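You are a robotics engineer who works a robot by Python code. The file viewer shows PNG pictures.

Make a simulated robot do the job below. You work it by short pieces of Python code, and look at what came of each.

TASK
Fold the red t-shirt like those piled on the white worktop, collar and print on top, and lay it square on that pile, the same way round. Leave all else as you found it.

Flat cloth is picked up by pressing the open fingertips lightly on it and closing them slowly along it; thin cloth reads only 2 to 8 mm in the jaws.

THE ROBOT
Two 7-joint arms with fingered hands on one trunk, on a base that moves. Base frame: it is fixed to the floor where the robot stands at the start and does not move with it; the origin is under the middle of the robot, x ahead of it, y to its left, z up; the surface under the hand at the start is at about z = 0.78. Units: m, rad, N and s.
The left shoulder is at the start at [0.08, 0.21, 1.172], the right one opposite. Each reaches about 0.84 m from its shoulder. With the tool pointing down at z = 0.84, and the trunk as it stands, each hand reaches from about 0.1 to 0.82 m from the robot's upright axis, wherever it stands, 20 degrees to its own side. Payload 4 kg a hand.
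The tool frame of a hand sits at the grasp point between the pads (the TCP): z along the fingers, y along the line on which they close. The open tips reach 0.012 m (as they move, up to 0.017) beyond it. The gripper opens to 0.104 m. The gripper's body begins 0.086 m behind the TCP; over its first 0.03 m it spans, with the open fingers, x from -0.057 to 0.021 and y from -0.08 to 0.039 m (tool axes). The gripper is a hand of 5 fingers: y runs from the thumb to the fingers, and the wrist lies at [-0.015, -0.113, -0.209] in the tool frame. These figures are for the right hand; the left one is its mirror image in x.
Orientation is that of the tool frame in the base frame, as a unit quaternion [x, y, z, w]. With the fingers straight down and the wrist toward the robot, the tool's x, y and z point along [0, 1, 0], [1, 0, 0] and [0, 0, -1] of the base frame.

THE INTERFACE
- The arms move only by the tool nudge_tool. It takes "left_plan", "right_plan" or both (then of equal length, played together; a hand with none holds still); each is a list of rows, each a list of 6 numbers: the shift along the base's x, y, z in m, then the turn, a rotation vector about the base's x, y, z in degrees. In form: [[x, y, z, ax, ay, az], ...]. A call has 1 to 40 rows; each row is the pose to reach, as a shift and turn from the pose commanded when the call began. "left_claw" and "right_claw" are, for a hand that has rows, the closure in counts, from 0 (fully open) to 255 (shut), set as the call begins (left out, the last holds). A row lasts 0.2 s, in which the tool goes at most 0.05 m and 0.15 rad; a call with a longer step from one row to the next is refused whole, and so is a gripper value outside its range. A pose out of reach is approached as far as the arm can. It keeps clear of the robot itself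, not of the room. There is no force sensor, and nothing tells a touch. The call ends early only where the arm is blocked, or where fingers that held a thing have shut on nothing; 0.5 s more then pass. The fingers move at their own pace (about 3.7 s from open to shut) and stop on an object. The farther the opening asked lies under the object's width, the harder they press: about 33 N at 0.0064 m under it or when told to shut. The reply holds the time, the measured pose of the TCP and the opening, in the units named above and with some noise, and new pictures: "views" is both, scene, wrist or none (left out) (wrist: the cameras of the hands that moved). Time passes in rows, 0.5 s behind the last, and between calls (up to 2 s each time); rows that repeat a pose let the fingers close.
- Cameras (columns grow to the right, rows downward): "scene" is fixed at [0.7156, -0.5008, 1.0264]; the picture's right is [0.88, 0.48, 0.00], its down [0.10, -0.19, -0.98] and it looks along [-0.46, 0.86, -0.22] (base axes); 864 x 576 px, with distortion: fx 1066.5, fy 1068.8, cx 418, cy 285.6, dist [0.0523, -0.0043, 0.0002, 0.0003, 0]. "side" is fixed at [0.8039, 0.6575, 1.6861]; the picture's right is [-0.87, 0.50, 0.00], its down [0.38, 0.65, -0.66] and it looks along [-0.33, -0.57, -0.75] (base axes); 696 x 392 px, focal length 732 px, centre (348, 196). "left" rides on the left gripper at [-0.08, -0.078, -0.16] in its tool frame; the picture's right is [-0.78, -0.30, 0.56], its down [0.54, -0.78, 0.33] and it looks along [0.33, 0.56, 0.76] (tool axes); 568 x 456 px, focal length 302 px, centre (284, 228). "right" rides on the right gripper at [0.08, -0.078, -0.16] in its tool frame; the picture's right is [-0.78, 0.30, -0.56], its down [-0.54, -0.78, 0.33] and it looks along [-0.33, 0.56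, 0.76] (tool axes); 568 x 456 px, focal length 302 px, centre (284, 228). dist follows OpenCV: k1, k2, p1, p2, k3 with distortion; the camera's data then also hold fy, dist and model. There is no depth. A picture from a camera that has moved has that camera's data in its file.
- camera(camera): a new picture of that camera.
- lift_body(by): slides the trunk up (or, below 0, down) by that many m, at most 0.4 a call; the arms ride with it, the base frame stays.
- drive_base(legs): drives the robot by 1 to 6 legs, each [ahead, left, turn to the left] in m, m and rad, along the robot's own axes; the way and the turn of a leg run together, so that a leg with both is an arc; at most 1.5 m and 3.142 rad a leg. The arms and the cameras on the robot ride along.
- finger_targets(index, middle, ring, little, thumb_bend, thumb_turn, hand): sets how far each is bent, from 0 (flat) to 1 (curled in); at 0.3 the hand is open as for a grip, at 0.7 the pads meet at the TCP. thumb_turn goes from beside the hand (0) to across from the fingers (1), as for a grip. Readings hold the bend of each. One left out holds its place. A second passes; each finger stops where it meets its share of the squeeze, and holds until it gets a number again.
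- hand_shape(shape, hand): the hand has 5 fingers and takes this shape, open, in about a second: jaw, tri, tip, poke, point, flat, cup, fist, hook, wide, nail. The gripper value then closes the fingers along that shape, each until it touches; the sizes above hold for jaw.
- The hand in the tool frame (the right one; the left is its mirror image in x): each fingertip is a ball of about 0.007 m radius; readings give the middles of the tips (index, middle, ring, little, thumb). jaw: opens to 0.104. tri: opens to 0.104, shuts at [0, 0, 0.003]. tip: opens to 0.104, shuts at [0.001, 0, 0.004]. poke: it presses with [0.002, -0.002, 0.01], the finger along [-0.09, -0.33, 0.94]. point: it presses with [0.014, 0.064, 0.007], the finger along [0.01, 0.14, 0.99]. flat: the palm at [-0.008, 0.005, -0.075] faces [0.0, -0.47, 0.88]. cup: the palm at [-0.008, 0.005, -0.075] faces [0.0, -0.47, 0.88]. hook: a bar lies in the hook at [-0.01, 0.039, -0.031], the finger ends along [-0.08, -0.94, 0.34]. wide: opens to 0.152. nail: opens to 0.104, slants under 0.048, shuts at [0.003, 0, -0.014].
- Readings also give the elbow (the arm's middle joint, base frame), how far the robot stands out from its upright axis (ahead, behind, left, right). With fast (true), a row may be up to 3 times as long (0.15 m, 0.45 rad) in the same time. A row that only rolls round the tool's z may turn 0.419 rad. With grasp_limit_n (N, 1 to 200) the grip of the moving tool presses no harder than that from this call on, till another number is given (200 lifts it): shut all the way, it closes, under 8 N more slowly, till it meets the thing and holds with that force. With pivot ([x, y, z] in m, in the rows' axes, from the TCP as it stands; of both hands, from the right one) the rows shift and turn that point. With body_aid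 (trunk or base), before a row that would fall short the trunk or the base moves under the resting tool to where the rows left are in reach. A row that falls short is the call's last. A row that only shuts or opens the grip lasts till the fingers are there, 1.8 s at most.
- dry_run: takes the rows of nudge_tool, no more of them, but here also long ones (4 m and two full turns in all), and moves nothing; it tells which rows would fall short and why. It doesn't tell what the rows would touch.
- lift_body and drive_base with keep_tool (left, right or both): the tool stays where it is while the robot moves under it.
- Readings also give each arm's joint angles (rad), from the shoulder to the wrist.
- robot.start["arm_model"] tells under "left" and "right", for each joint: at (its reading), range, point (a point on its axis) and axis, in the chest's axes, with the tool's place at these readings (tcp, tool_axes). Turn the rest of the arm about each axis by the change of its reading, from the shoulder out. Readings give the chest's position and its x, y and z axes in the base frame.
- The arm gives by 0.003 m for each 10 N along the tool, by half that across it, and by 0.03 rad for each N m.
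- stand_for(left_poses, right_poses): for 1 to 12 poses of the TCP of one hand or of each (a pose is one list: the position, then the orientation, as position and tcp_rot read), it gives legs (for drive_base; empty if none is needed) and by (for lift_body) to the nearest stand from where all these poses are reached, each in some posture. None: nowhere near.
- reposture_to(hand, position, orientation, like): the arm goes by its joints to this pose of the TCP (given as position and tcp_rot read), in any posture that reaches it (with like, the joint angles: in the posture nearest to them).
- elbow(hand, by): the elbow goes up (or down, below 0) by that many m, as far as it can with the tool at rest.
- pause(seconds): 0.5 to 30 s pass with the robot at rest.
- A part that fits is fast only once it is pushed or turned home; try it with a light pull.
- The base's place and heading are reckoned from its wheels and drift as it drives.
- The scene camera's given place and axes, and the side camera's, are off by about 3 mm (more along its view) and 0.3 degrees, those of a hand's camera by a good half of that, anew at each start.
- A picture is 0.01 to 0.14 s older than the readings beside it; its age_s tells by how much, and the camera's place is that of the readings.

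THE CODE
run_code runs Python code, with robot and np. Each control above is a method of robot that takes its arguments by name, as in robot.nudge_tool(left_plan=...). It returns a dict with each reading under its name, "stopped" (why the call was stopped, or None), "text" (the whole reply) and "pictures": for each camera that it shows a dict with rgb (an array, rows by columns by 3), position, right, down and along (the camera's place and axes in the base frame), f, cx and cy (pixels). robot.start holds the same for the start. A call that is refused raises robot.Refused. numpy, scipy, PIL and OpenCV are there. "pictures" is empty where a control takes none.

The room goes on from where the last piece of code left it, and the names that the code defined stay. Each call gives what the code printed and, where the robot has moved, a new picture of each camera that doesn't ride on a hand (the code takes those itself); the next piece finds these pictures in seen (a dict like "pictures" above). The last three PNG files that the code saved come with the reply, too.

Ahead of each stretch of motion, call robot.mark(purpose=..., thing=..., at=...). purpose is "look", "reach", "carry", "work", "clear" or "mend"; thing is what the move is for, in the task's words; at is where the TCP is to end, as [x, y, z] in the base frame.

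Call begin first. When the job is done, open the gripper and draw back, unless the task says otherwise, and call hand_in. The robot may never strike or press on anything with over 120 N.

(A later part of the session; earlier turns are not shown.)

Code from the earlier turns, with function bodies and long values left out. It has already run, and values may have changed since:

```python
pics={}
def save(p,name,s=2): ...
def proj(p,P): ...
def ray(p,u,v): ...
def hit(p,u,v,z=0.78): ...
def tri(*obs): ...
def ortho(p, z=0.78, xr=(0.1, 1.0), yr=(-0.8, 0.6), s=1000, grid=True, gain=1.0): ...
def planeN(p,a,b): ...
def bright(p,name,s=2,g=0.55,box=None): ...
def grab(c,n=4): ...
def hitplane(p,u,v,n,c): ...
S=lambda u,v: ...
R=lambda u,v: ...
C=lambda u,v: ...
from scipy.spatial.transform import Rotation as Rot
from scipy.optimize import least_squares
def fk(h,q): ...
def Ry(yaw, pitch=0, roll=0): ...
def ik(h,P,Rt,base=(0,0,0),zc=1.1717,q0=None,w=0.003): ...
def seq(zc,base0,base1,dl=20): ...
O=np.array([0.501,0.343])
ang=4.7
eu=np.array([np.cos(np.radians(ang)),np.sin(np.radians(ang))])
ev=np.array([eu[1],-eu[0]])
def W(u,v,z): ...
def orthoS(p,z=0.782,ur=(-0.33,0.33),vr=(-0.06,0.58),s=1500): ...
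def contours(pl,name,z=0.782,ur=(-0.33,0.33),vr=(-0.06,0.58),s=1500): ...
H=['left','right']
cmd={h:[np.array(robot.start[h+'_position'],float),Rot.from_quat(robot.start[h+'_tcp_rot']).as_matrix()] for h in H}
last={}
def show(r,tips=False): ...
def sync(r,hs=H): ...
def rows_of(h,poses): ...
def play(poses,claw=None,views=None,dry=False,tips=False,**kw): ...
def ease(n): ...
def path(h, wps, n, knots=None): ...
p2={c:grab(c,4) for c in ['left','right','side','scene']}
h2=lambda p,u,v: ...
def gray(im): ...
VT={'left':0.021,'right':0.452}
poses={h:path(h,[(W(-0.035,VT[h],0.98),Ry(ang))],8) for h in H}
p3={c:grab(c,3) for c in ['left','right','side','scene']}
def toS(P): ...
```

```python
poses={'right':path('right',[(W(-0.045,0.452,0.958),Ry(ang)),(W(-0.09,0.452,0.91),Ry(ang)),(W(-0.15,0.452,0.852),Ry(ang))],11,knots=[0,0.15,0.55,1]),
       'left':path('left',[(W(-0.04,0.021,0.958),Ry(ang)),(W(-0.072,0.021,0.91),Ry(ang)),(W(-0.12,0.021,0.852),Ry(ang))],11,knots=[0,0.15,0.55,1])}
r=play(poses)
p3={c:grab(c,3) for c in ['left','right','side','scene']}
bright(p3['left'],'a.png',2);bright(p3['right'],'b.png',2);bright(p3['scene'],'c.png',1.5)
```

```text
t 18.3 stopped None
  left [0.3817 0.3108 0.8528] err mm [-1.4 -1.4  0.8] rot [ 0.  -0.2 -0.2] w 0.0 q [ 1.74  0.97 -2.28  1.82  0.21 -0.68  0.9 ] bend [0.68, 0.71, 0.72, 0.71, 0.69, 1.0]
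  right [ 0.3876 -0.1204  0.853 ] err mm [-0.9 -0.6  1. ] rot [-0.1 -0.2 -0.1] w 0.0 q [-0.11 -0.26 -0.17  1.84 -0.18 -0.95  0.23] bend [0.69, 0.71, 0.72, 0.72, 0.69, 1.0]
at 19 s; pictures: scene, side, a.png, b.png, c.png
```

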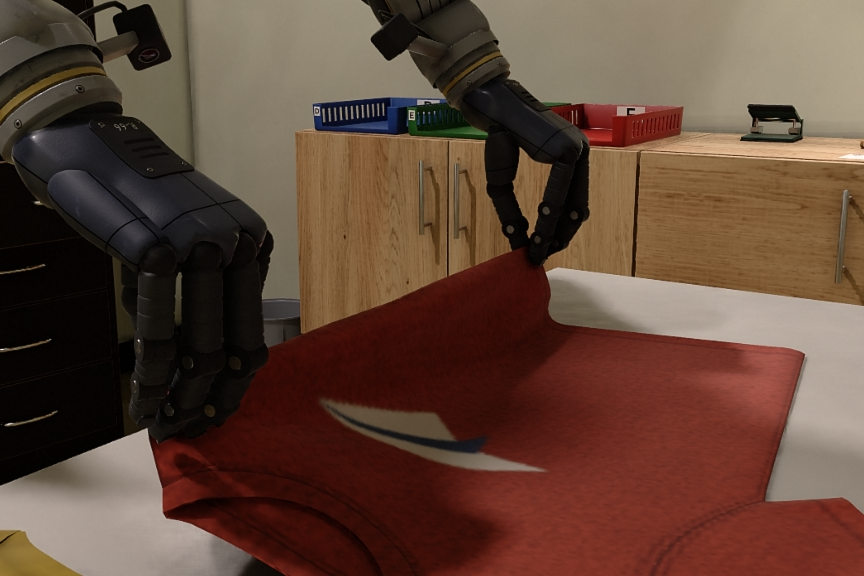

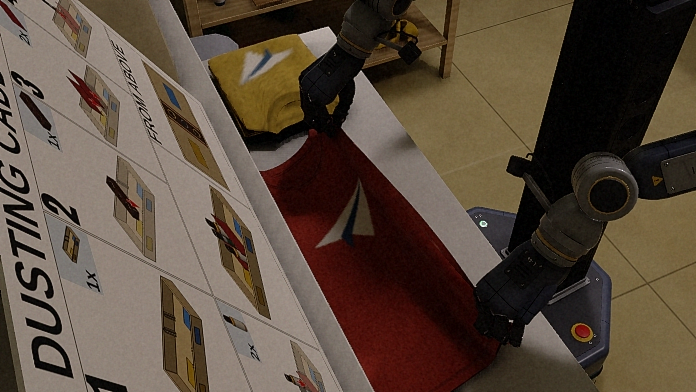

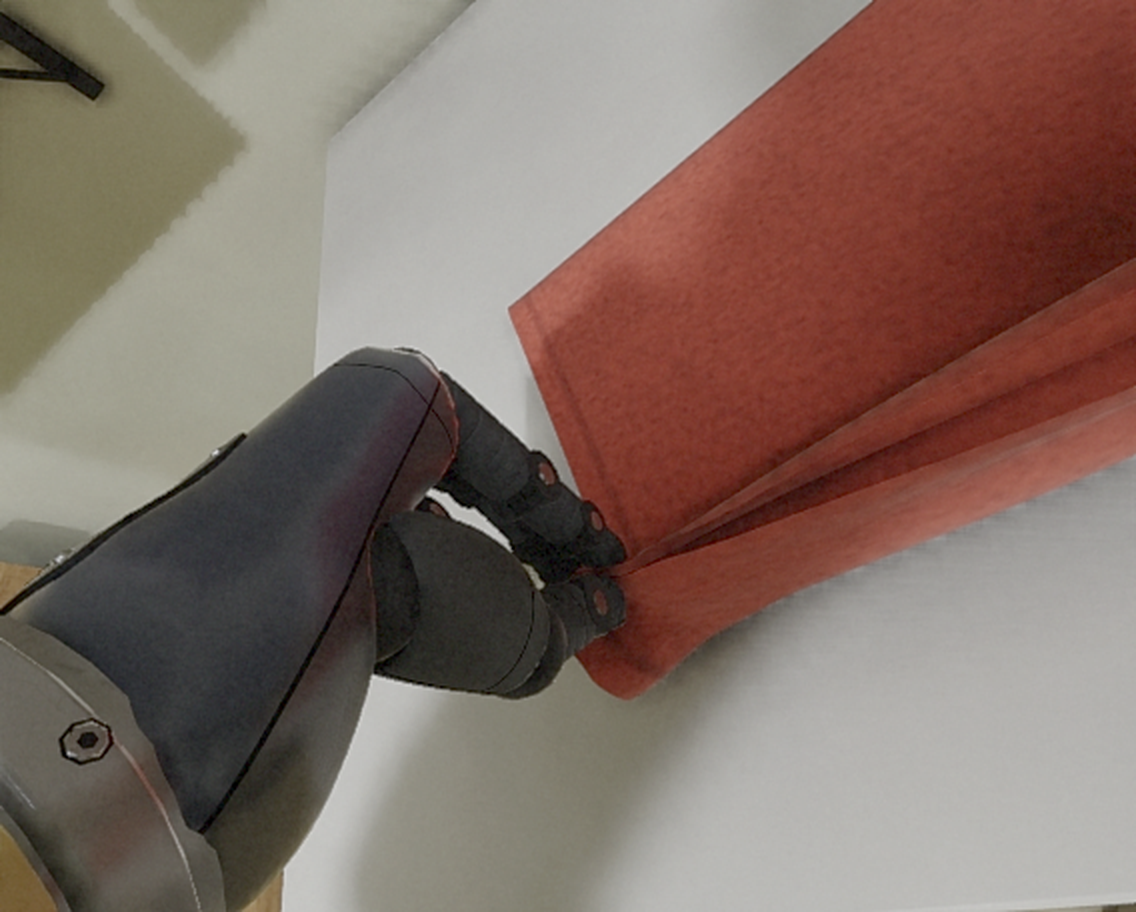

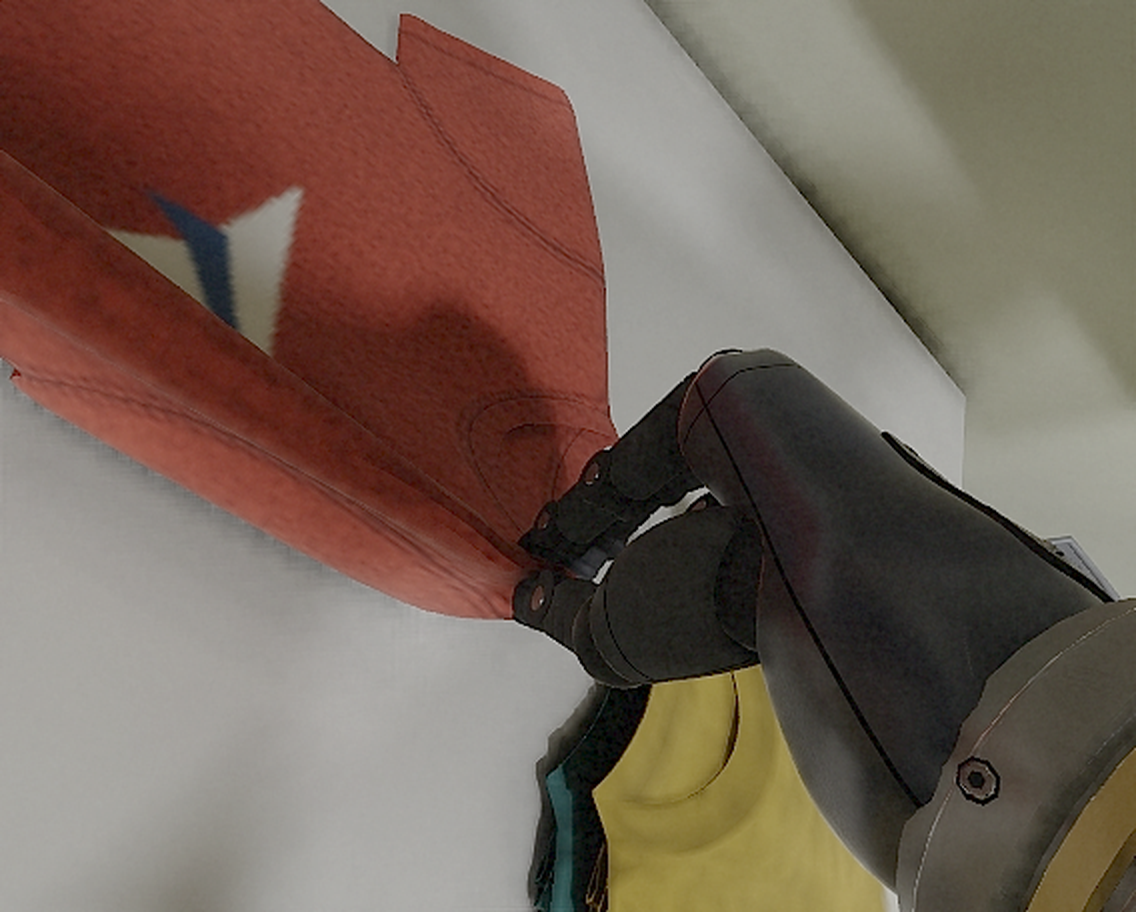

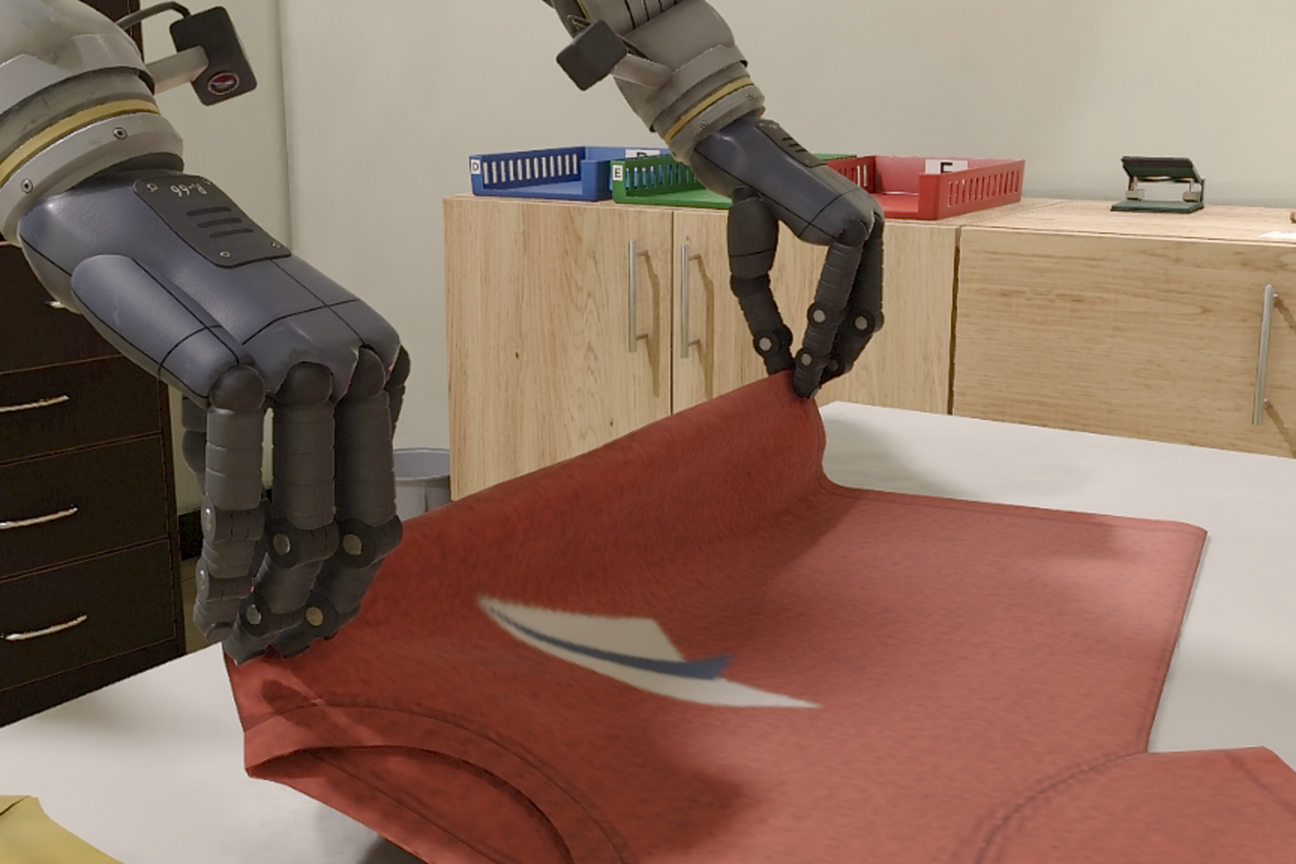

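```python
for z in (0.785,0.795,0.805,0.815,0.825,0.835): print(z,toS(hit(p3['left'],625/2,698/2,z)),toS(hit(p3['left'],715/2,635/2,z)),toS(hit(p3['left'],1130/2,457/2,z)))
bright(p3['side'],'c.png',4,box=(290,110,570,392),g=0.5)
bright(p3['left'],'a.png',5,box=(260,220,480,380),g=0.7)
```

```text
0.785 [-0.1471 -0.0109  0.785 ] [-0.1413  0.034   0.785 ] [-0.1502  0.1725  0.785 ]
0.795 [-0.1494 -0.0059  0.795 ] [-0.1439  0.037   0.795 ] [-0.1524  0.1695  0.795 ]
0.805 [-0.1517 -0.0009  0.805 ] [-0.1464  0.0401  0.805 ] [-0.1545  0.1664  0.805 ]
0.815 [-0.1539  0.0041  0.815 ] [-0.1489  0.0431  0.815 ] [-0.1567  0.1634  0.815 ]
0.825 [-0.1562  0.0091  0.825 ] [-0.1515  0.0461  0.825 ] [-0.1588  0.1604  0.825 ]
0.835 [-0.1585  0.0141  0.835 ] [-0.154   0.0492  0.835 ] [-0.161   0.1573  0.835 ]
at 19 s; pictures: c.png, a.png
```

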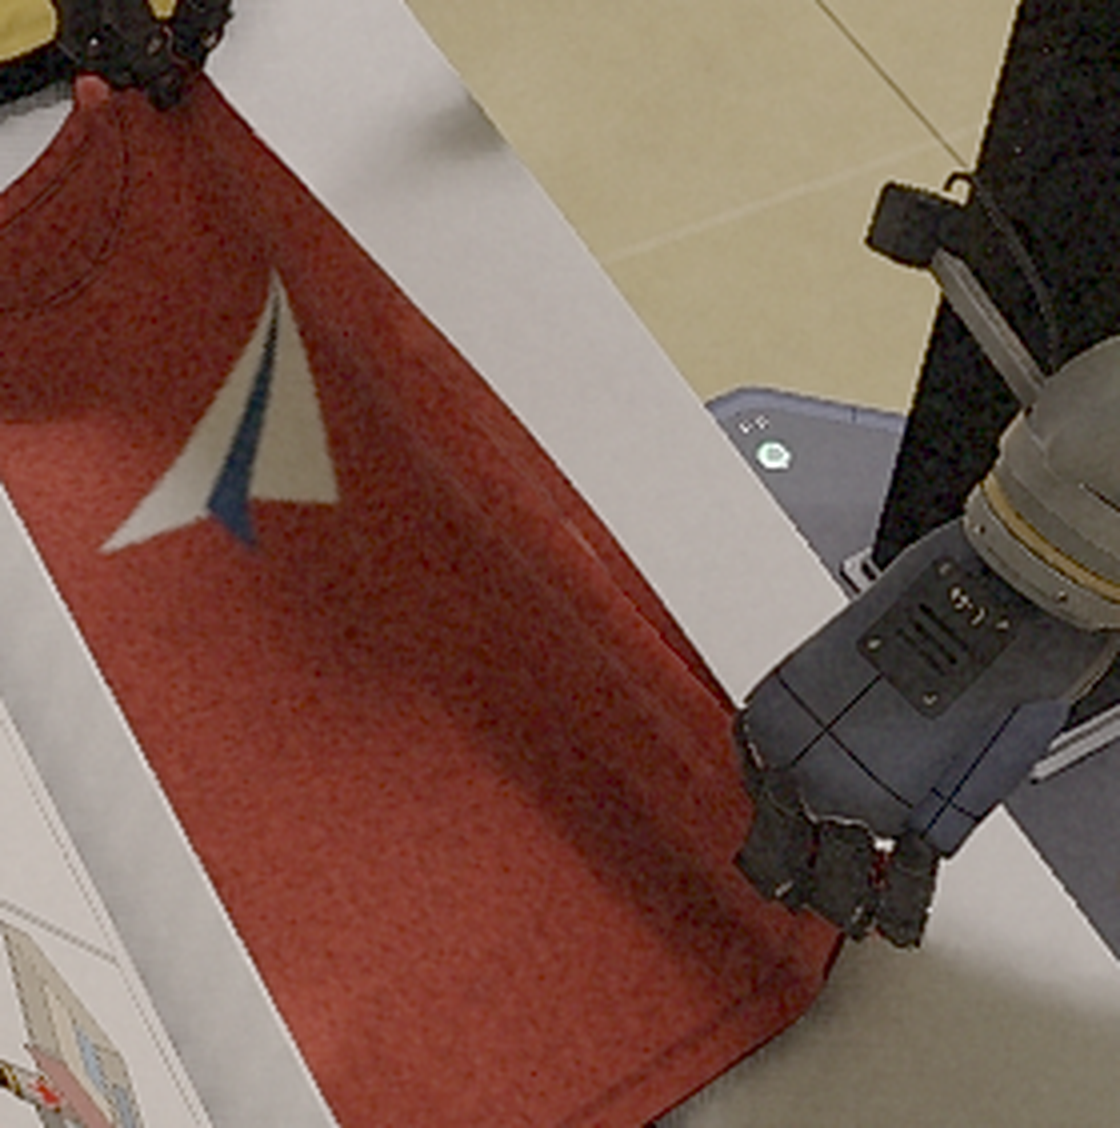

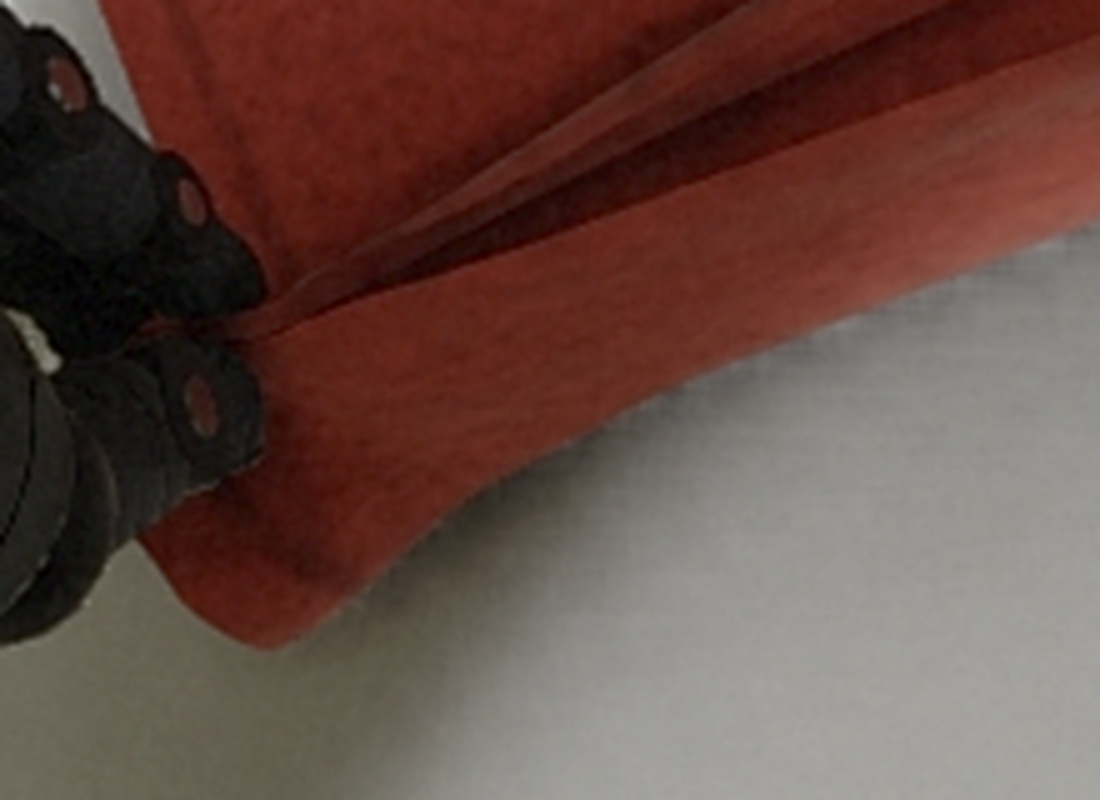

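```python
poses={'right':path('right',[(W(-0.168,0.452,0.835),Ry(ang,-16)),(W(-0.192,0.451,0.819),Ry(ang,-24)),(W(-0.215,0.450,0.805),Ry(ang,-25))],10,knots=[0,0.35,0.68,1]),
       'left':path('left',[(W(-0.133,0.021,0.833),Ry(ang,-22)),(W(-0.165,0.022,0.818),Ry(ang,-30)),(W(-0.197,0.022,0.805),Ry(ang,-30))],10,knots=[0,0.35,0.68,1])}
d=play(poses,dry=True)
```

```text
left hand would fall short: row 4, 5, 6, 7, 8, 9, 10 (row 4: joint 1, 3 at its end (1 is at the shoulder); short by 0.011 m and 0.105 rad; another posture of the arm reaches the last pose; with body_aid the robot looks for a place from which the rows are in reach)
left fingertips at the last pose, as now bent (base frame): [[0.312, 0.298, 0.803], [0.309, 0.313, 0.804], [0.304, 0.331, 0.805], [0.298, 0.347, 0.817], [0.299, 0.304, 0.799]]
right fingertips at the last pose, as now bent (base frame): [[0.327, -0.118, 0.803], [0.329, -0.132, 0.804], [0.325, -0.151, 0.805], [0.323, -0.167, 0.817], [0.315, -0.125, 0.799]]
at 19 s; pictures: scene, side
```

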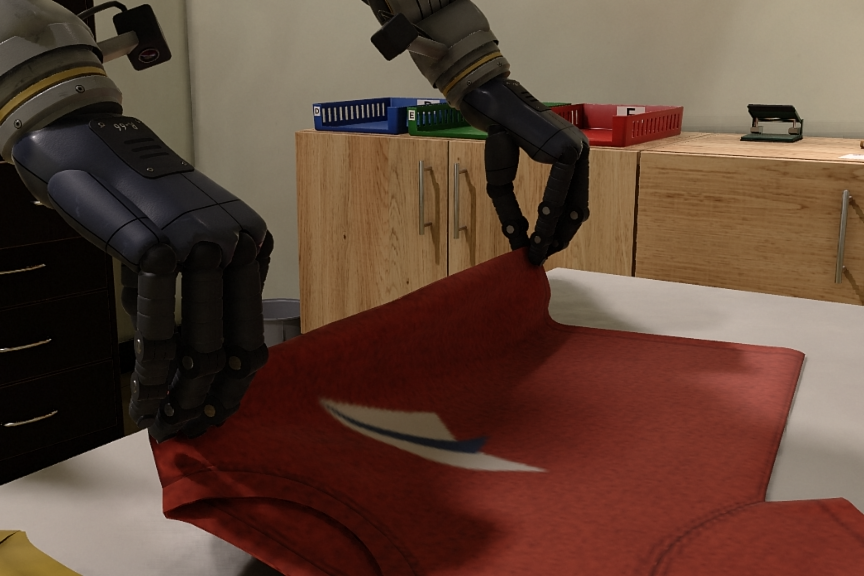

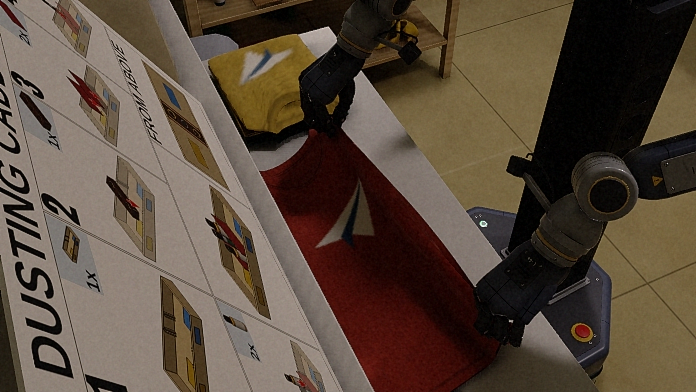

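```python
print(last['r']['left_elbow'],last['r']['right_elbow'])
r=robot.elbow(hand='left',by=-0.12); show(r); print(r['left_elbow'])
d=play(poses,dry=True)
```

```text
[0.022, 0.459, 1.163] [-0.015, -0.224, 1.037]
t 19.4 stopped None
  left [0.3819 0.3112 0.8532] err mm [-1.2 -1.   1.2] rot [ 0.   0.  -0.2] w 0.0 q [ 1.85  0.87 -2.24  1.82  0.27 -0.72  0.68] bend [0.68, 0.71, 0.72, 0.71, 0.69, 1.0]
  right [ 0.3873 -0.1203  0.8528] err mm [-1.2 -0.5  0.8] rot [-0.1 -0.2 -0.2] w 0.0 q [-0.11 -0.26 -0.17  1.85 -0.18 -0.95  0.24] bend [0.69, 0.71, 0.72, 0.72, 0.69, 1.0]
[-0.0, 0.433, 1.137]
left hand would fall short: row 4, 5, 6, 7, 8, 9, 10 (row 4: joint 1, 3 at its end (1 is at the shoulder); short by 0.011 m and 0.105 rad; another posture of the arm reaches the last pose; with body_aid the robot looks for a place from which the rows are in reach)
left fingertips at the last pose, as now bent (base frame): [[0.312, 0.298, 0.803], [0.309, 0.313, 0.804], [0.304, 0.331, 0.805], [0.298, 0.347, 0.817], [0.299, 0.304, 0.799]]
right fingertips at the last pose, as now bent (base frame): [[0.327, -0.118, 0.803], [0.329, -0.132, 0.804], [0.325, -0.151, 0.805], [0.323, -0.167, 0.817], [0.315, -0.125, 0.799]]
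at 20 s; pictures: scene, side
```

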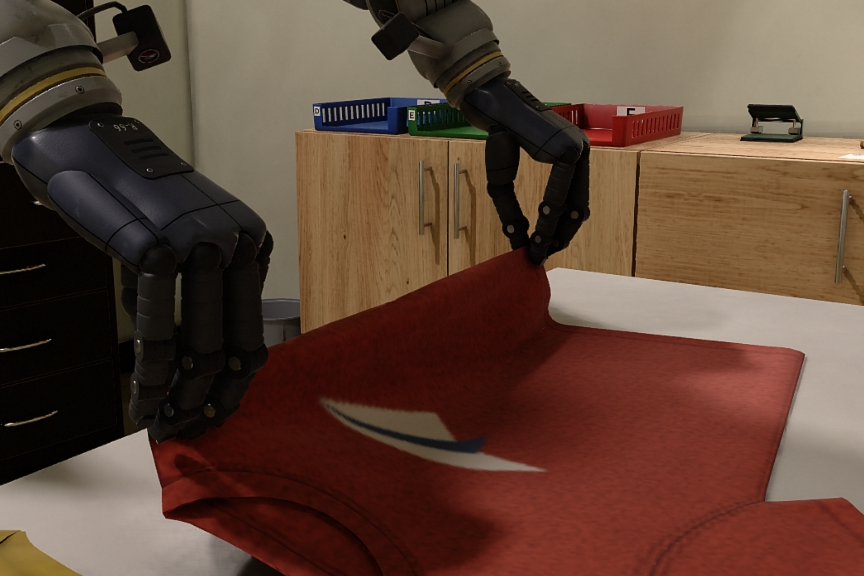

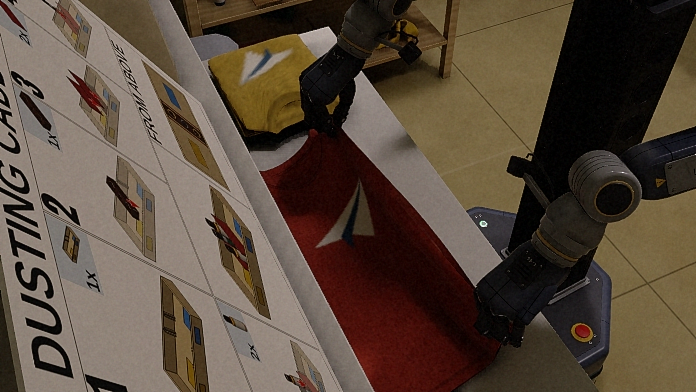

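```python
def selfmotion(h,P,Rt,base,zc,q0,q2s):
    Rb=Rot.from_euler('z',base[2],degrees=True).as_matrix()
    Pl=Rb.T@(np.array(P)-[base[0],base[1],zc]); Rl=Rb.T@Rt; q=np.array(q0,float); out=[]
    for q2 in q2s:
        def f(x):
            p,Rm,_=fk(h,x); return np.r_[(p-Pl)*3,Rot.from_matrix(Rm@Rl.T).as_rotvec(),x[1]-q2]
        s=least_squares(f,q); q=s.x; out.append((q.round(2).tolist(),round(float(np.linalg.norm(s.fun)),3),round(float(fk(h,q)[2][3][2]+zc),3)))
    return out
qL=last['r']['left_joint angles']
for b in [(0,0,0),(0,0.1,0),(-0.1,0,0),(-0.08,0.09,0)]:
    print(b)
    for o in selfmotion('left',cmd['left'][0],cmd['left'][1],b,1.32,qL,[0.9,0.7,0.5,0.3,0.2,0.1]): print('   ',o)
    q=np.array(qL)
    for P,Rm in poses['left'][::3]:
        q,e,pts,m=ik('left',P,Rm,b,1.32,q); print('      ',q.round(2),round(e,3),round(m,2))
```

```text
(0, 0, 0)
    ([1.8, 0.9, -2.23, 1.81, 0.27, -0.7, 0.74], 0.0, 1.144)
    ([2.0, 0.7, -2.18, 1.81, 0.33, -0.78, 0.39], 0.0, 1.098)
    ([2.25, 0.5, -2.2, 1.81, 0.35, -0.86, 0.08], 0.0, 1.063)
    ([2.7, 0.3, -2.4, 1.81, 0.34, -0.95, -0.24], 0.0, 1.038)
    ([3.66, 0.2, -3.14, 1.81, 0.3, -1.03, -0.51], 0.0, 1.03)
    ([3.66, 0.13, -3.14, 1.77, 0.3, -1.08, -0.51], 0.058, 1.026)
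       [ 1.6   1.11 -2.41  1.8  -0.09 -0.6   1.38] 0.0 0.15
       [ 1.84  0.95 -2.54  1.67 -0.95 -0.48  1.92] 0.08 0.03
       [ 1.84  0.9  -2.54  1.53 -1.34 -0.45  2.28] 0.239 0.03
       [ 1.84  0.9  -2.54  1.49 -1.39 -0.41  2.34] 0.305 0.03
(0, 0.1, 0)
    ([1.42, 0.9, -2.34, 1.88, -0.02, -0.96, 1.3], 0.0, 1.145)
    ([1.68, 0.7, -2.32, 1.88, -0.02, -0.95, 0.97], 0.0, 1.1)
    ([2.04, 0.5, -2.41, 1.88, -0.03, -0.94, 0.62], 0.0, 1.064)
    ([3.19, 0.3, -3.14, 1.88, -0.03, -0.93, 0.05], 0.002, 1.04)
    ([3.19, 0.23, -3.14, 1.84, -0.02, -0.99, 0.04], 0.059, 1.033)
    ([3.19, 0.17, -3.14, 1.81, -0.02, -1.06, 0.04], 0.116, 1.028)
       [ 1.4   0.93 -2.42  1.87 -0.18 -0.94  1.48] 0.0 0.14
       [ 1.59  0.77 -2.54  1.74 -0.7  -0.83  1.67] 0.138 0.03
       [ 1.32  0.72 -2.54  1.63 -0.77 -1.07  1.87] 0.302 0.03
       [ 0.66  0.65 -2.54  1.5  -0.52 -1.65  2.17] 0.353 0.03
(-0.1, 0, 0)
    ([1.36, 0.9, -1.94, 1.53, 0.44, -0.73, 0.74], 0.0, 1.14)
    ([1.44, 0.7, -1.77, 1.53, 0.42, -0.81, 0.47], 0.0, 1.094)
    ([1.48, 0.5, -1.6, 1.53, 0.37, -0.89, 0.22], 0.0, 1.058)
    ([1.43, 0.3, -1.34, 1.53, 0.3, -0.96, -0.02], 0.0, 1.033)
    ([1.28, 0.2, -1.08, 1.53, 0.26, -0.99, -0.14], 0.0, 1.025)
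    ([0.36, 0.1, -0.0, 1.53, 0.19, -1.02, -0.32], 0.005, 1.02)
       [ 1.44  0.84 -1.97  1.55  0.31 -0.66  0.77] 0.0 0.43
       [ 1.59  0.85 -2.31  1.51 -0.79 -0.48  1.81] 0.0 0.25
       [ 1.69  0.84 -2.54  1.46 -1.31 -0.64  2.3 ] 0.0 0.03
       [ 1.84  0.77 -2.54  1.44 -1.46 -0.53  2.32] 0.04 0.03
(-0.08, 0.09, 0)
    ([1.19, 0.9, -2.06, 1.66, 0.2, -0.89, 1.16], 0.0, 1.142)
    ([1.32, 0.7, -1.95, 1.66, 0.16, -0.93, 0.88], 0.0, 1.096)
    ([1.44, 0.5, -1.85, 1.66, 0.12, -0.96, 0.63], 0.0, 1.06)
    ([1.57, 0.3, -1.78, 1.66, 0.07, -0.98, 0.38], 0.0, 1.035)
    ([1.65, 0.2, -1.77, 1.66, 0.04, -0.99, 0.26], 0.0, 1.027)
    ([1.81, 0.1, -1.83, 1.66, 0.02, -0.99, 0.13], 0.0, 1.022)
       [ 1.35  0.73 -2.05  1.67  0.04 -0.86  1.03] 0.0 0.51
       [ 1.39  0.81 -2.44  1.61 -0.75 -0.83  1.86] 0.0 0.12
       [ 1.62  0.66 -2.54  1.52 -1.1  -0.76  1.97] 0.085 0.03
       [ 1.62  0.65 -2.54  1.5  -1.08 -0.74  1.95] 0.153 0.03
at 20 s; pictures: none, as the robot has not moved
```

```python
for b in [(-0.12,0,0),(-0.14,0,0),(-0.14,0.05,0)]:
    print(b)
    sm=selfmotion('left',cmd['left'][0],cmd['left'][1],b,1.32,qL,[0.9,0.7,0.5,0.3,0.25,0.2,0.15])
    for o in sm: print('   ',o)
    q=np.array([0.4,0.15,-0.1,1.5,0.2,-1,-0.3]); qr=np.array(last['r']['right_joint angles'])
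    for i in range(0,10,3):
        q,e,pts,m=ik('left',*poses['left'][i],b,1.32,q); print('      ',q.round(2),round(e,3),round(m,2))
    for u,z in [(-0.02,0.79),(-0.2,0.98),(0.03,0.8)]:
        q,e,pts,m=ik('left',W(u,0.025,z),Ry(ang),b,1.32,q);qr,er,pts,mr=ik('right',W(u,0.45,z),Ry(ang),b,1.32,qr); print('   far',q.round(2),round(e,3),qr.round(2),round(er,3))
```

```text
(-0.12, 0, 0)
    ([1.28, 0.9, -1.88, 1.46, 0.47, -0.72, 0.72], 0.0, 1.139)
    ([1.34, 0.7, -1.69, 1.46, 0.43, -0.81, 0.46], 0.0, 1.093)
    ([1.35, 0.5, -1.47, 1.46, 0.37, -0.89, 0.21], 0.0, 1.056)
    ([1.19, 0.3, -1.09, 1.46, 0.29, -0.96, -0.04], 0.0, 1.031)
    ([1.07, 0.25, -0.91, 1.46, 0.26, -0.98, -0.1], 0.0, 1.027)
    ([0.84, 0.2, -0.6, 1.46, 0.23, -0.99, -0.19], 0.0, 1.023)
    ([0.34, 0.16, -0.0, 1.47, 0.18, -1.01, -0.3], 0.013, 1.021)
       [ 0.42  0.12 -0.08  1.48  0.23 -0.91 -0.33] 0.0 1.08
       [ 0.41 -0.1   0.01  1.46  0.72 -0.45 -0.85] 0.0 1.05
       [ 0.51 -0.24  0.    1.42  1.45 -0.4  -1.61] 0.0 0.91
       [ 0.59 -0.3  -0.01  1.43  1.54 -0.46 -1.76] 0.0 0.86
   far [ 0.28  0.51 -0.01  0.82  0.18 -0.71 -0.28] 0.0 [-0.13  0.64 -0.12  0.64 -0.05 -0.64  0.2 ] 0.0
   far [ 0.37  0.08  0.03  2.02  0.19 -1.48 -0.28] 0.0 [-0.14  0.16 -0.1   1.94 -0.08 -1.46  0.15] 0.0
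   far [ 0.25  0.73  0.01  0.53  0.17 -0.62 -0.28] 0.0 [-0.16  0.92 -0.07  0.2  -0.05 -0.48  0.18] 0.001
(-0.14, 0, 0)
    ([1.21, 0.9, -1.82, 1.39, 0.51, -0.72, 0.69], 0.0, 1.138)
    ([1.24, 0.7, -1.6, 1.39, 0.45, -0.81, 0.43], 0.0, 1.092)
    ([1.21, 0.5, -1.32, 1.39, 0.37, -0.89, 0.19], 0.0, 1.055)
    ([0.91, 0.3, -0.78, 1.39, 0.26, -0.97, -0.08], 0.0, 1.03)
    ([0.64, 0.25, -0.41, 1.39, 0.21, -0.99, -0.19], 0.0, 1.025)
    ([0.32, 0.21, -0.0, 1.41, 0.17, -0.99, -0.28], 0.02, 1.023)
    ([0.32, 0.18, -0.0, 1.44, 0.17, -0.97, -0.28], 0.05, 1.022)
       [ 0.41  0.18 -0.09  1.42  0.21 -0.9  -0.3 ] 0.0 1.11
       [ 0.42 -0.04 -0.03  1.41  0.67 -0.44 -0.79] 0.0 1.11
       [ 0.48 -0.18 -0.01  1.38  1.41 -0.36 -1.56] 0.0 0.97
       [ 0.55 -0.24 -0.02  1.39  1.52 -0.41 -1.71] 0.0 0.91
   far [ 0.28  0.59 -0.05  0.7   0.19 -0.66 -0.25] 0.0 [-0.14  0.74 -0.11  0.48 -0.04 -0.57  0.19] 0.0
   far [ 0.39  0.14 -0.02  1.96  0.18 -1.47 -0.25] 0.0 [-0.15  0.22 -0.08  1.87 -0.07 -1.45  0.14] 0.0
   far [ 0.24  0.84 -0.02  0.33  0.2  -0.54 -0.28] 0.0 [-0.16  1.   -0.07  0.06 -0.06 -0.41  0.18] 0.034
(-0.14, 0.05, 0)
    ([1.1, 0.9, -1.85, 1.44, 0.39, -0.79, 0.9], 0.0, 1.139)
    ([1.15, 0.7, -1.66, 1.44, 0.34, -0.86, 0.64], 0.0, 1.092)
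    ([1.14, 0.5, -1.42, 1.44, 0.26, -0.92, 0.4], 0.0, 1.056)
    ([0.95, 0.3, -0.99, 1.44, 0.17, -0.97, 0.14], 0.0, 1.031)
    ([0.79, 0.25, -0.77, 1.44, 0.14, -0.98, 0.06], 0.0, 1.026)
    ([0.42, 0.2, -0.29, 1.44, 0.09, -0.99, -0.06], 0.0, 1.023)
    ([0.18, 0.17, -0.0, 1.46, 0.07, -0.98, -0.11], 0.026, 1.021)
       [ 0.31  0.14 -0.15  1.46  0.09 -0.88 -0.1 ] 0.0 1.1
       [ 0.29 -0.09 -0.07  1.45  0.34 -0.35 -0.39] 0.0 1.06
       [-0.32 -0.27  0.38  1.42  0.44 -0.01 -0.33] 0.0 0.89
       [-0.31 -0.33  0.33  1.43  0.44  0.05 -0.32] 0.0 0.82
   far [ 0.01  0.56  0.3   0.77 -0.03 -0.68 -0.22] 0.0 [-0.03  0.71 -0.09  0.53  0.06 -0.59  0.  ] 0.0
   far [-0.05  0.09  0.26  2.01  0.05 -1.46 -0.12] 0.0 [ 0.02  0.2  -0.08  1.89  0.03 -1.45 -0.01] 0.0
   far [ 0.09  0.78  0.19  0.44 -0.04 -0.58 -0.16] 0.0 [-0.06  0.99 -0.04  0.06  0.06 -0.41 -0.03] 0.02
at 20 s; pictures: none, as the robot has not moved
```

```python
r=robot.drive_base(legs=[[-0.12,0.03,0]],keep_tool='both'); show(r); print(r['robot x, y, heading'],r['left_elbow'],r['chest position'])
d=play(poses,dry=True)
```

```text
t 23.0 stopped None
  left [0.3832 0.312  0.8525] err mm [ 0.1 -0.2  0.5] rot [ 0.   0.  -0.2] w 0.0 q [ 1.3   0.75 -1.79  1.52  0.36 -0.83  0.67] bend [0.68, 0.71, 0.72, 0.71, 0.69, 1.0]
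  right [ 0.3884 -0.1201  0.8526] err mm [-0.1 -0.3  0.6] rot [-0.1 -0.1 -0.2] w 0.0 q [-0.04  0.13 -0.08  1.52 -0.02 -0.99  0.05] bend [0.69, 0.71, 0.72, 0.72, 0.69, 1.0]
[-0.1235, 0.0309, -0.001] [-0.002, 0.447, 1.106] [-0.1168, 0.0318, 1.3213]
every row is in reach
left fingertips at the last pose, as now bent (base frame): [[0.312, 0.298, 0.803], [0.31, 0.314, 0.804], [0.304, 0.331, 0.805], [0.298, 0.347, 0.817], [0.3, 0.304, 0.799]]
right fingertips at the last pose, as now bent (base frame): [[0.327, -0.117, 0.803], [0.329, -0.132, 0.804], [0.325, -0.15, 0.805], [0.323, -0.167, 0.818], [0.315, -0.124, 0.799]]
at 23 s; pictures: scene, side
```

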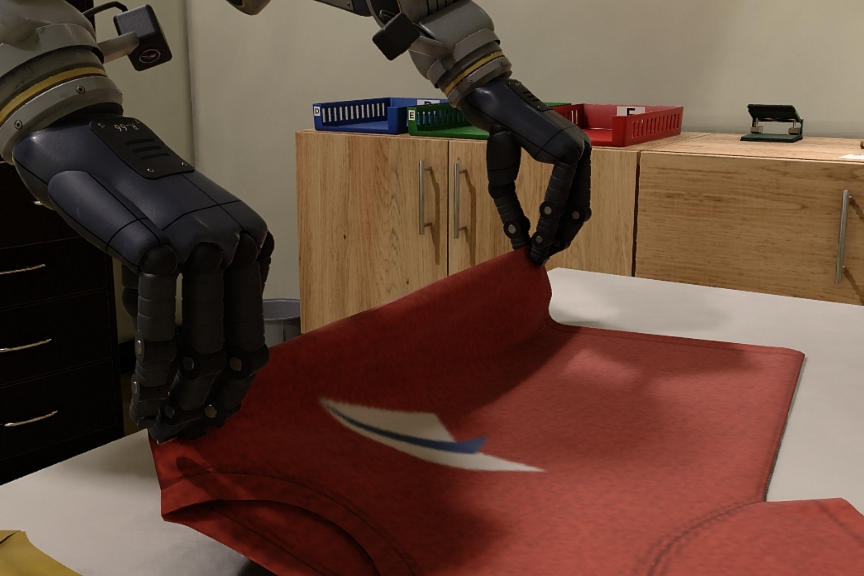

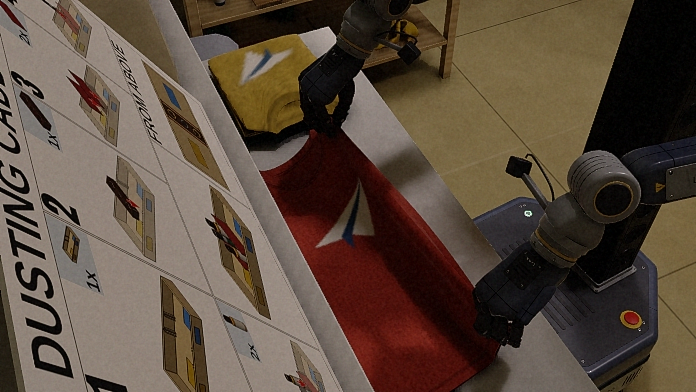

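```python
r=robot.elbow(hand='left',by=-0.09); show(r); print(r['left_elbow'])
d=play(poses,dry=True)
if 'every row' in d['text']:
    r=play(poses)
    p3={c:grab(c,3) for c in ['left','right','side','scene']}
    bright(p3['left'],'a.png',2);bright(p3['right'],'b.png',2);bright(p3['side'],'c.png',4,box=(250,110,570,392),g=0.5)
```

```text
t 24.6 stopped None
  left [0.3823 0.3107 0.8526] err mm [-0.8 -1.5  0.6] rot [-0.   0.2 -0.2] w 0.0 q [ 1.2   0.25 -1.16  1.52  0.2  -0.98  0.05] bend [0.68, 0.71, 0.72, 0.71, 0.69, 1.0]
  right [ 0.3876 -0.1205  0.8527] err mm [-0.9 -0.7  0.7] rot [-0.1 -0.2 -0.2] w 0.0 q [-0.04  0.13 -0.08  1.52 -0.02 -0.99  0.05] bend [0.69, 0.71, 0.72, 0.72, 0.7, 1.0]
[-0.032, 0.31, 1.029]
every row is in reach
left fingertips at the last pose, as now bent (base frame): [[0.312, 0.298, 0.803], [0.31, 0.314, 0.804], [0.304, 0.331, 0.805], [0.298, 0.347, 0.817], [0.3, 0.304, 0.799]]
right fingertips at the last pose, as now bent (base frame): [[0.327, -0.117, 0.803], [0.329, -0.132, 0.804], [0.325, -0.15, 0.805], [0.323, -0.167, 0.818], [0.315, -0.124, 0.799]]
t 27.9 stopped None
  left [0.3062 0.3044 0.8057] err mm [-0.3 -0.5  0.7] rot [ 0.4 -0.1 -0.2] w 0.0 q [ 1.19 -0.42 -0.4   1.46  1.39 -0.6  -1.87] bend [0.67, 0.71, 0.72, 0.71, 0.69, 1.0]
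  right [ 0.3232 -0.1242  0.8062] err mm [-0.4 -1.1  1.2] rot [ 0.1 -0.3 -0.3] w 0.0 q [ 0.01 -0.32 -0.1   1.5  -0.14 -0.1   0.12] bend [0.69, 0.71, 0.72, 0.72, 0.7, 1.0]
at 28 s; pictures: scene, side, a.png, b.png, c.png
```

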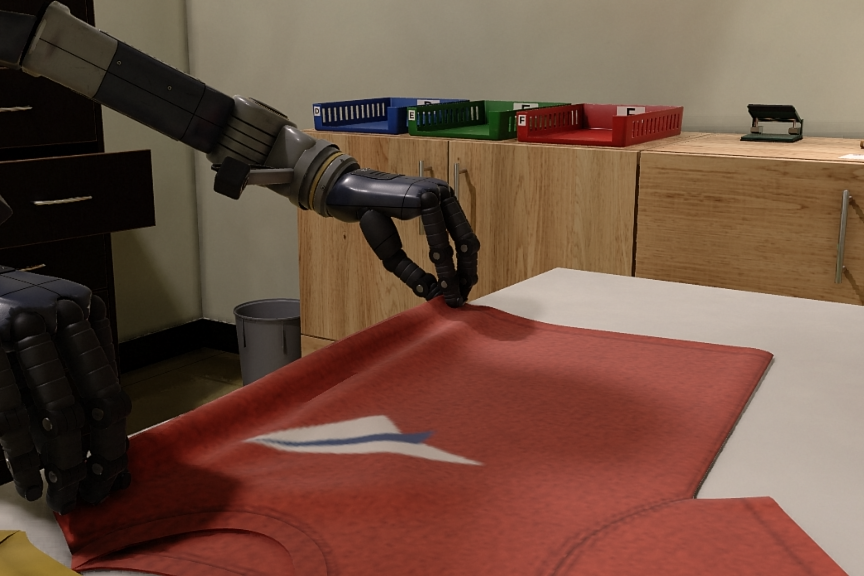

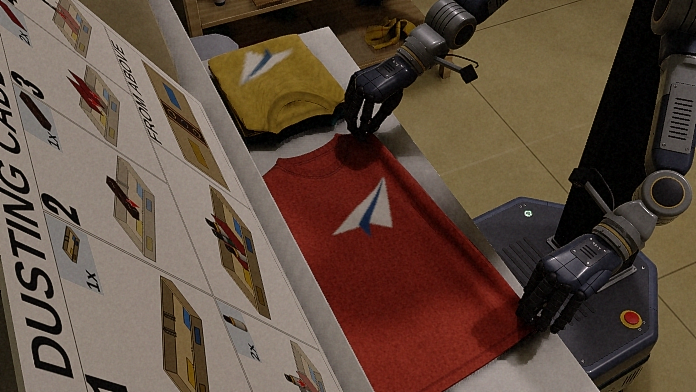

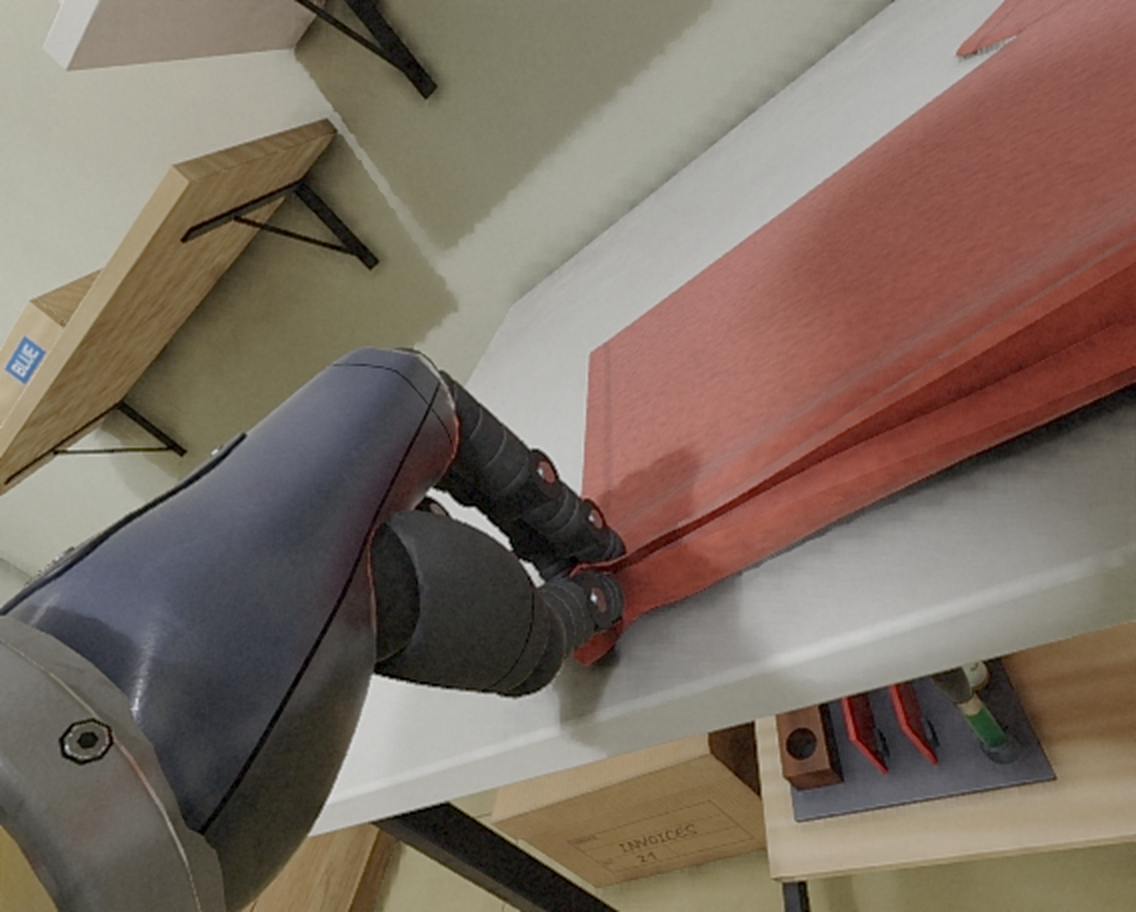

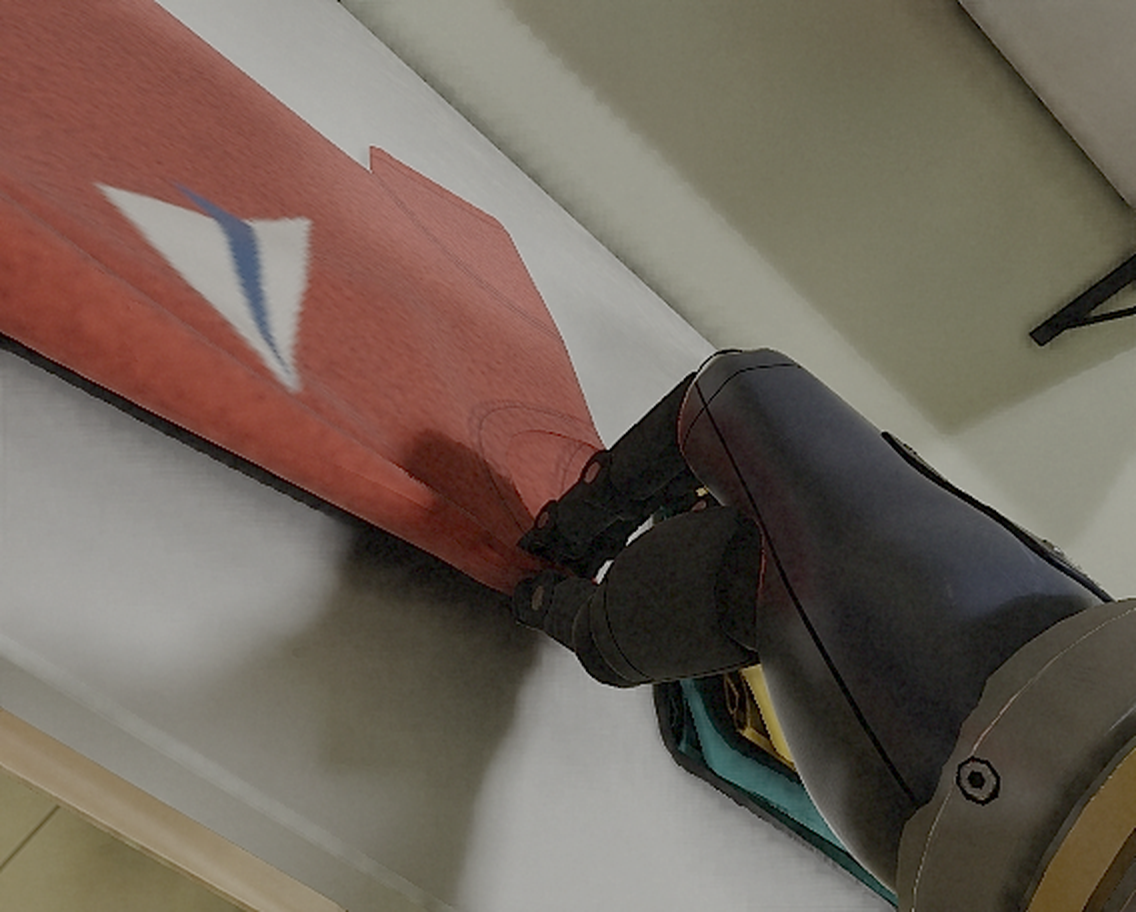

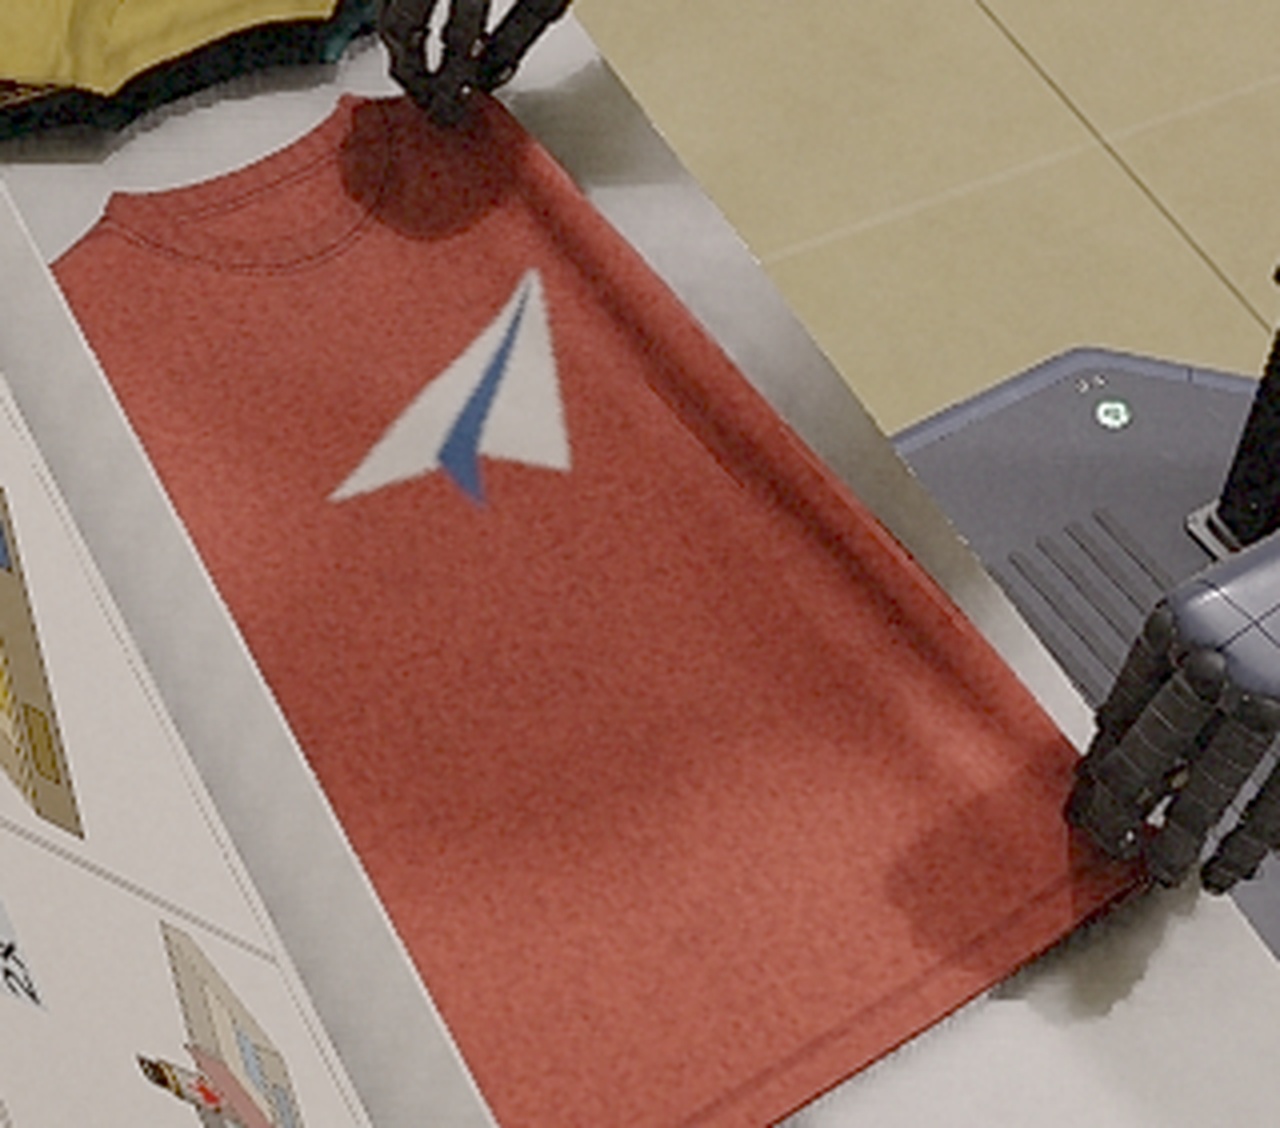

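```python
bright(p3['left'],'a.png',7,box=(250,240,400,360),g=0.6)
print('shelf underside at wall',hitplane(p3['left'],295/2,48/2,[0.996,-0.087,0],0.94),hitplane(p3['right'],960/2,0,[0.996,-0.087,0],0.94),hitplane(p3['right'],1130/2,200/2,[0.996,-0.087,0],0.94))
zs=hitplane(p3['left'],295/2,48/2,[0.996,-0.087,0],0.94)[2]
X=hit(p3['left'],67/2,68/2,zs); print('front corner',X,X@[0.996,-0.087,0])
for z in (0.782,0.79,0.8): print(toS(hit(p3['left'],590/2,667/2,z)),toS(hit(p3['left'],622/2,630/2,z)),toS(hit(p3['left'],720/2,580/2,z)),toS(hit(p3['left'],1130/2,385/2,z)))
```

```text
shelf underside at wall [0.9877462  0.50339323 1.16049034] [ 0.92220444 -0.24694692  1.16540681] [ 0.89845247 -0.51886595  1.16733329]
front corner [0.65750773 0.52898021 1.16049034] 0.6088564213364681
[-0.2131  0.0088  0.782 ] [-0.2053  0.0221  0.782 ] [-0.2069  0.0586  0.782 ] [-0.2159  0.1658  0.782 ]
[-0.2217  0.015   0.79  ] [-0.2144  0.0274  0.79  ] [-0.2159  0.0616  0.79  ] [-0.2243  0.1617  0.79  ]
[-0.2325  0.0227  0.8   ] [-0.2258  0.034   0.8   ] [-0.2272  0.0652  0.8   ] [-0.2348  0.1567  0.8   ]
at 28 s; pictures: a.png
```

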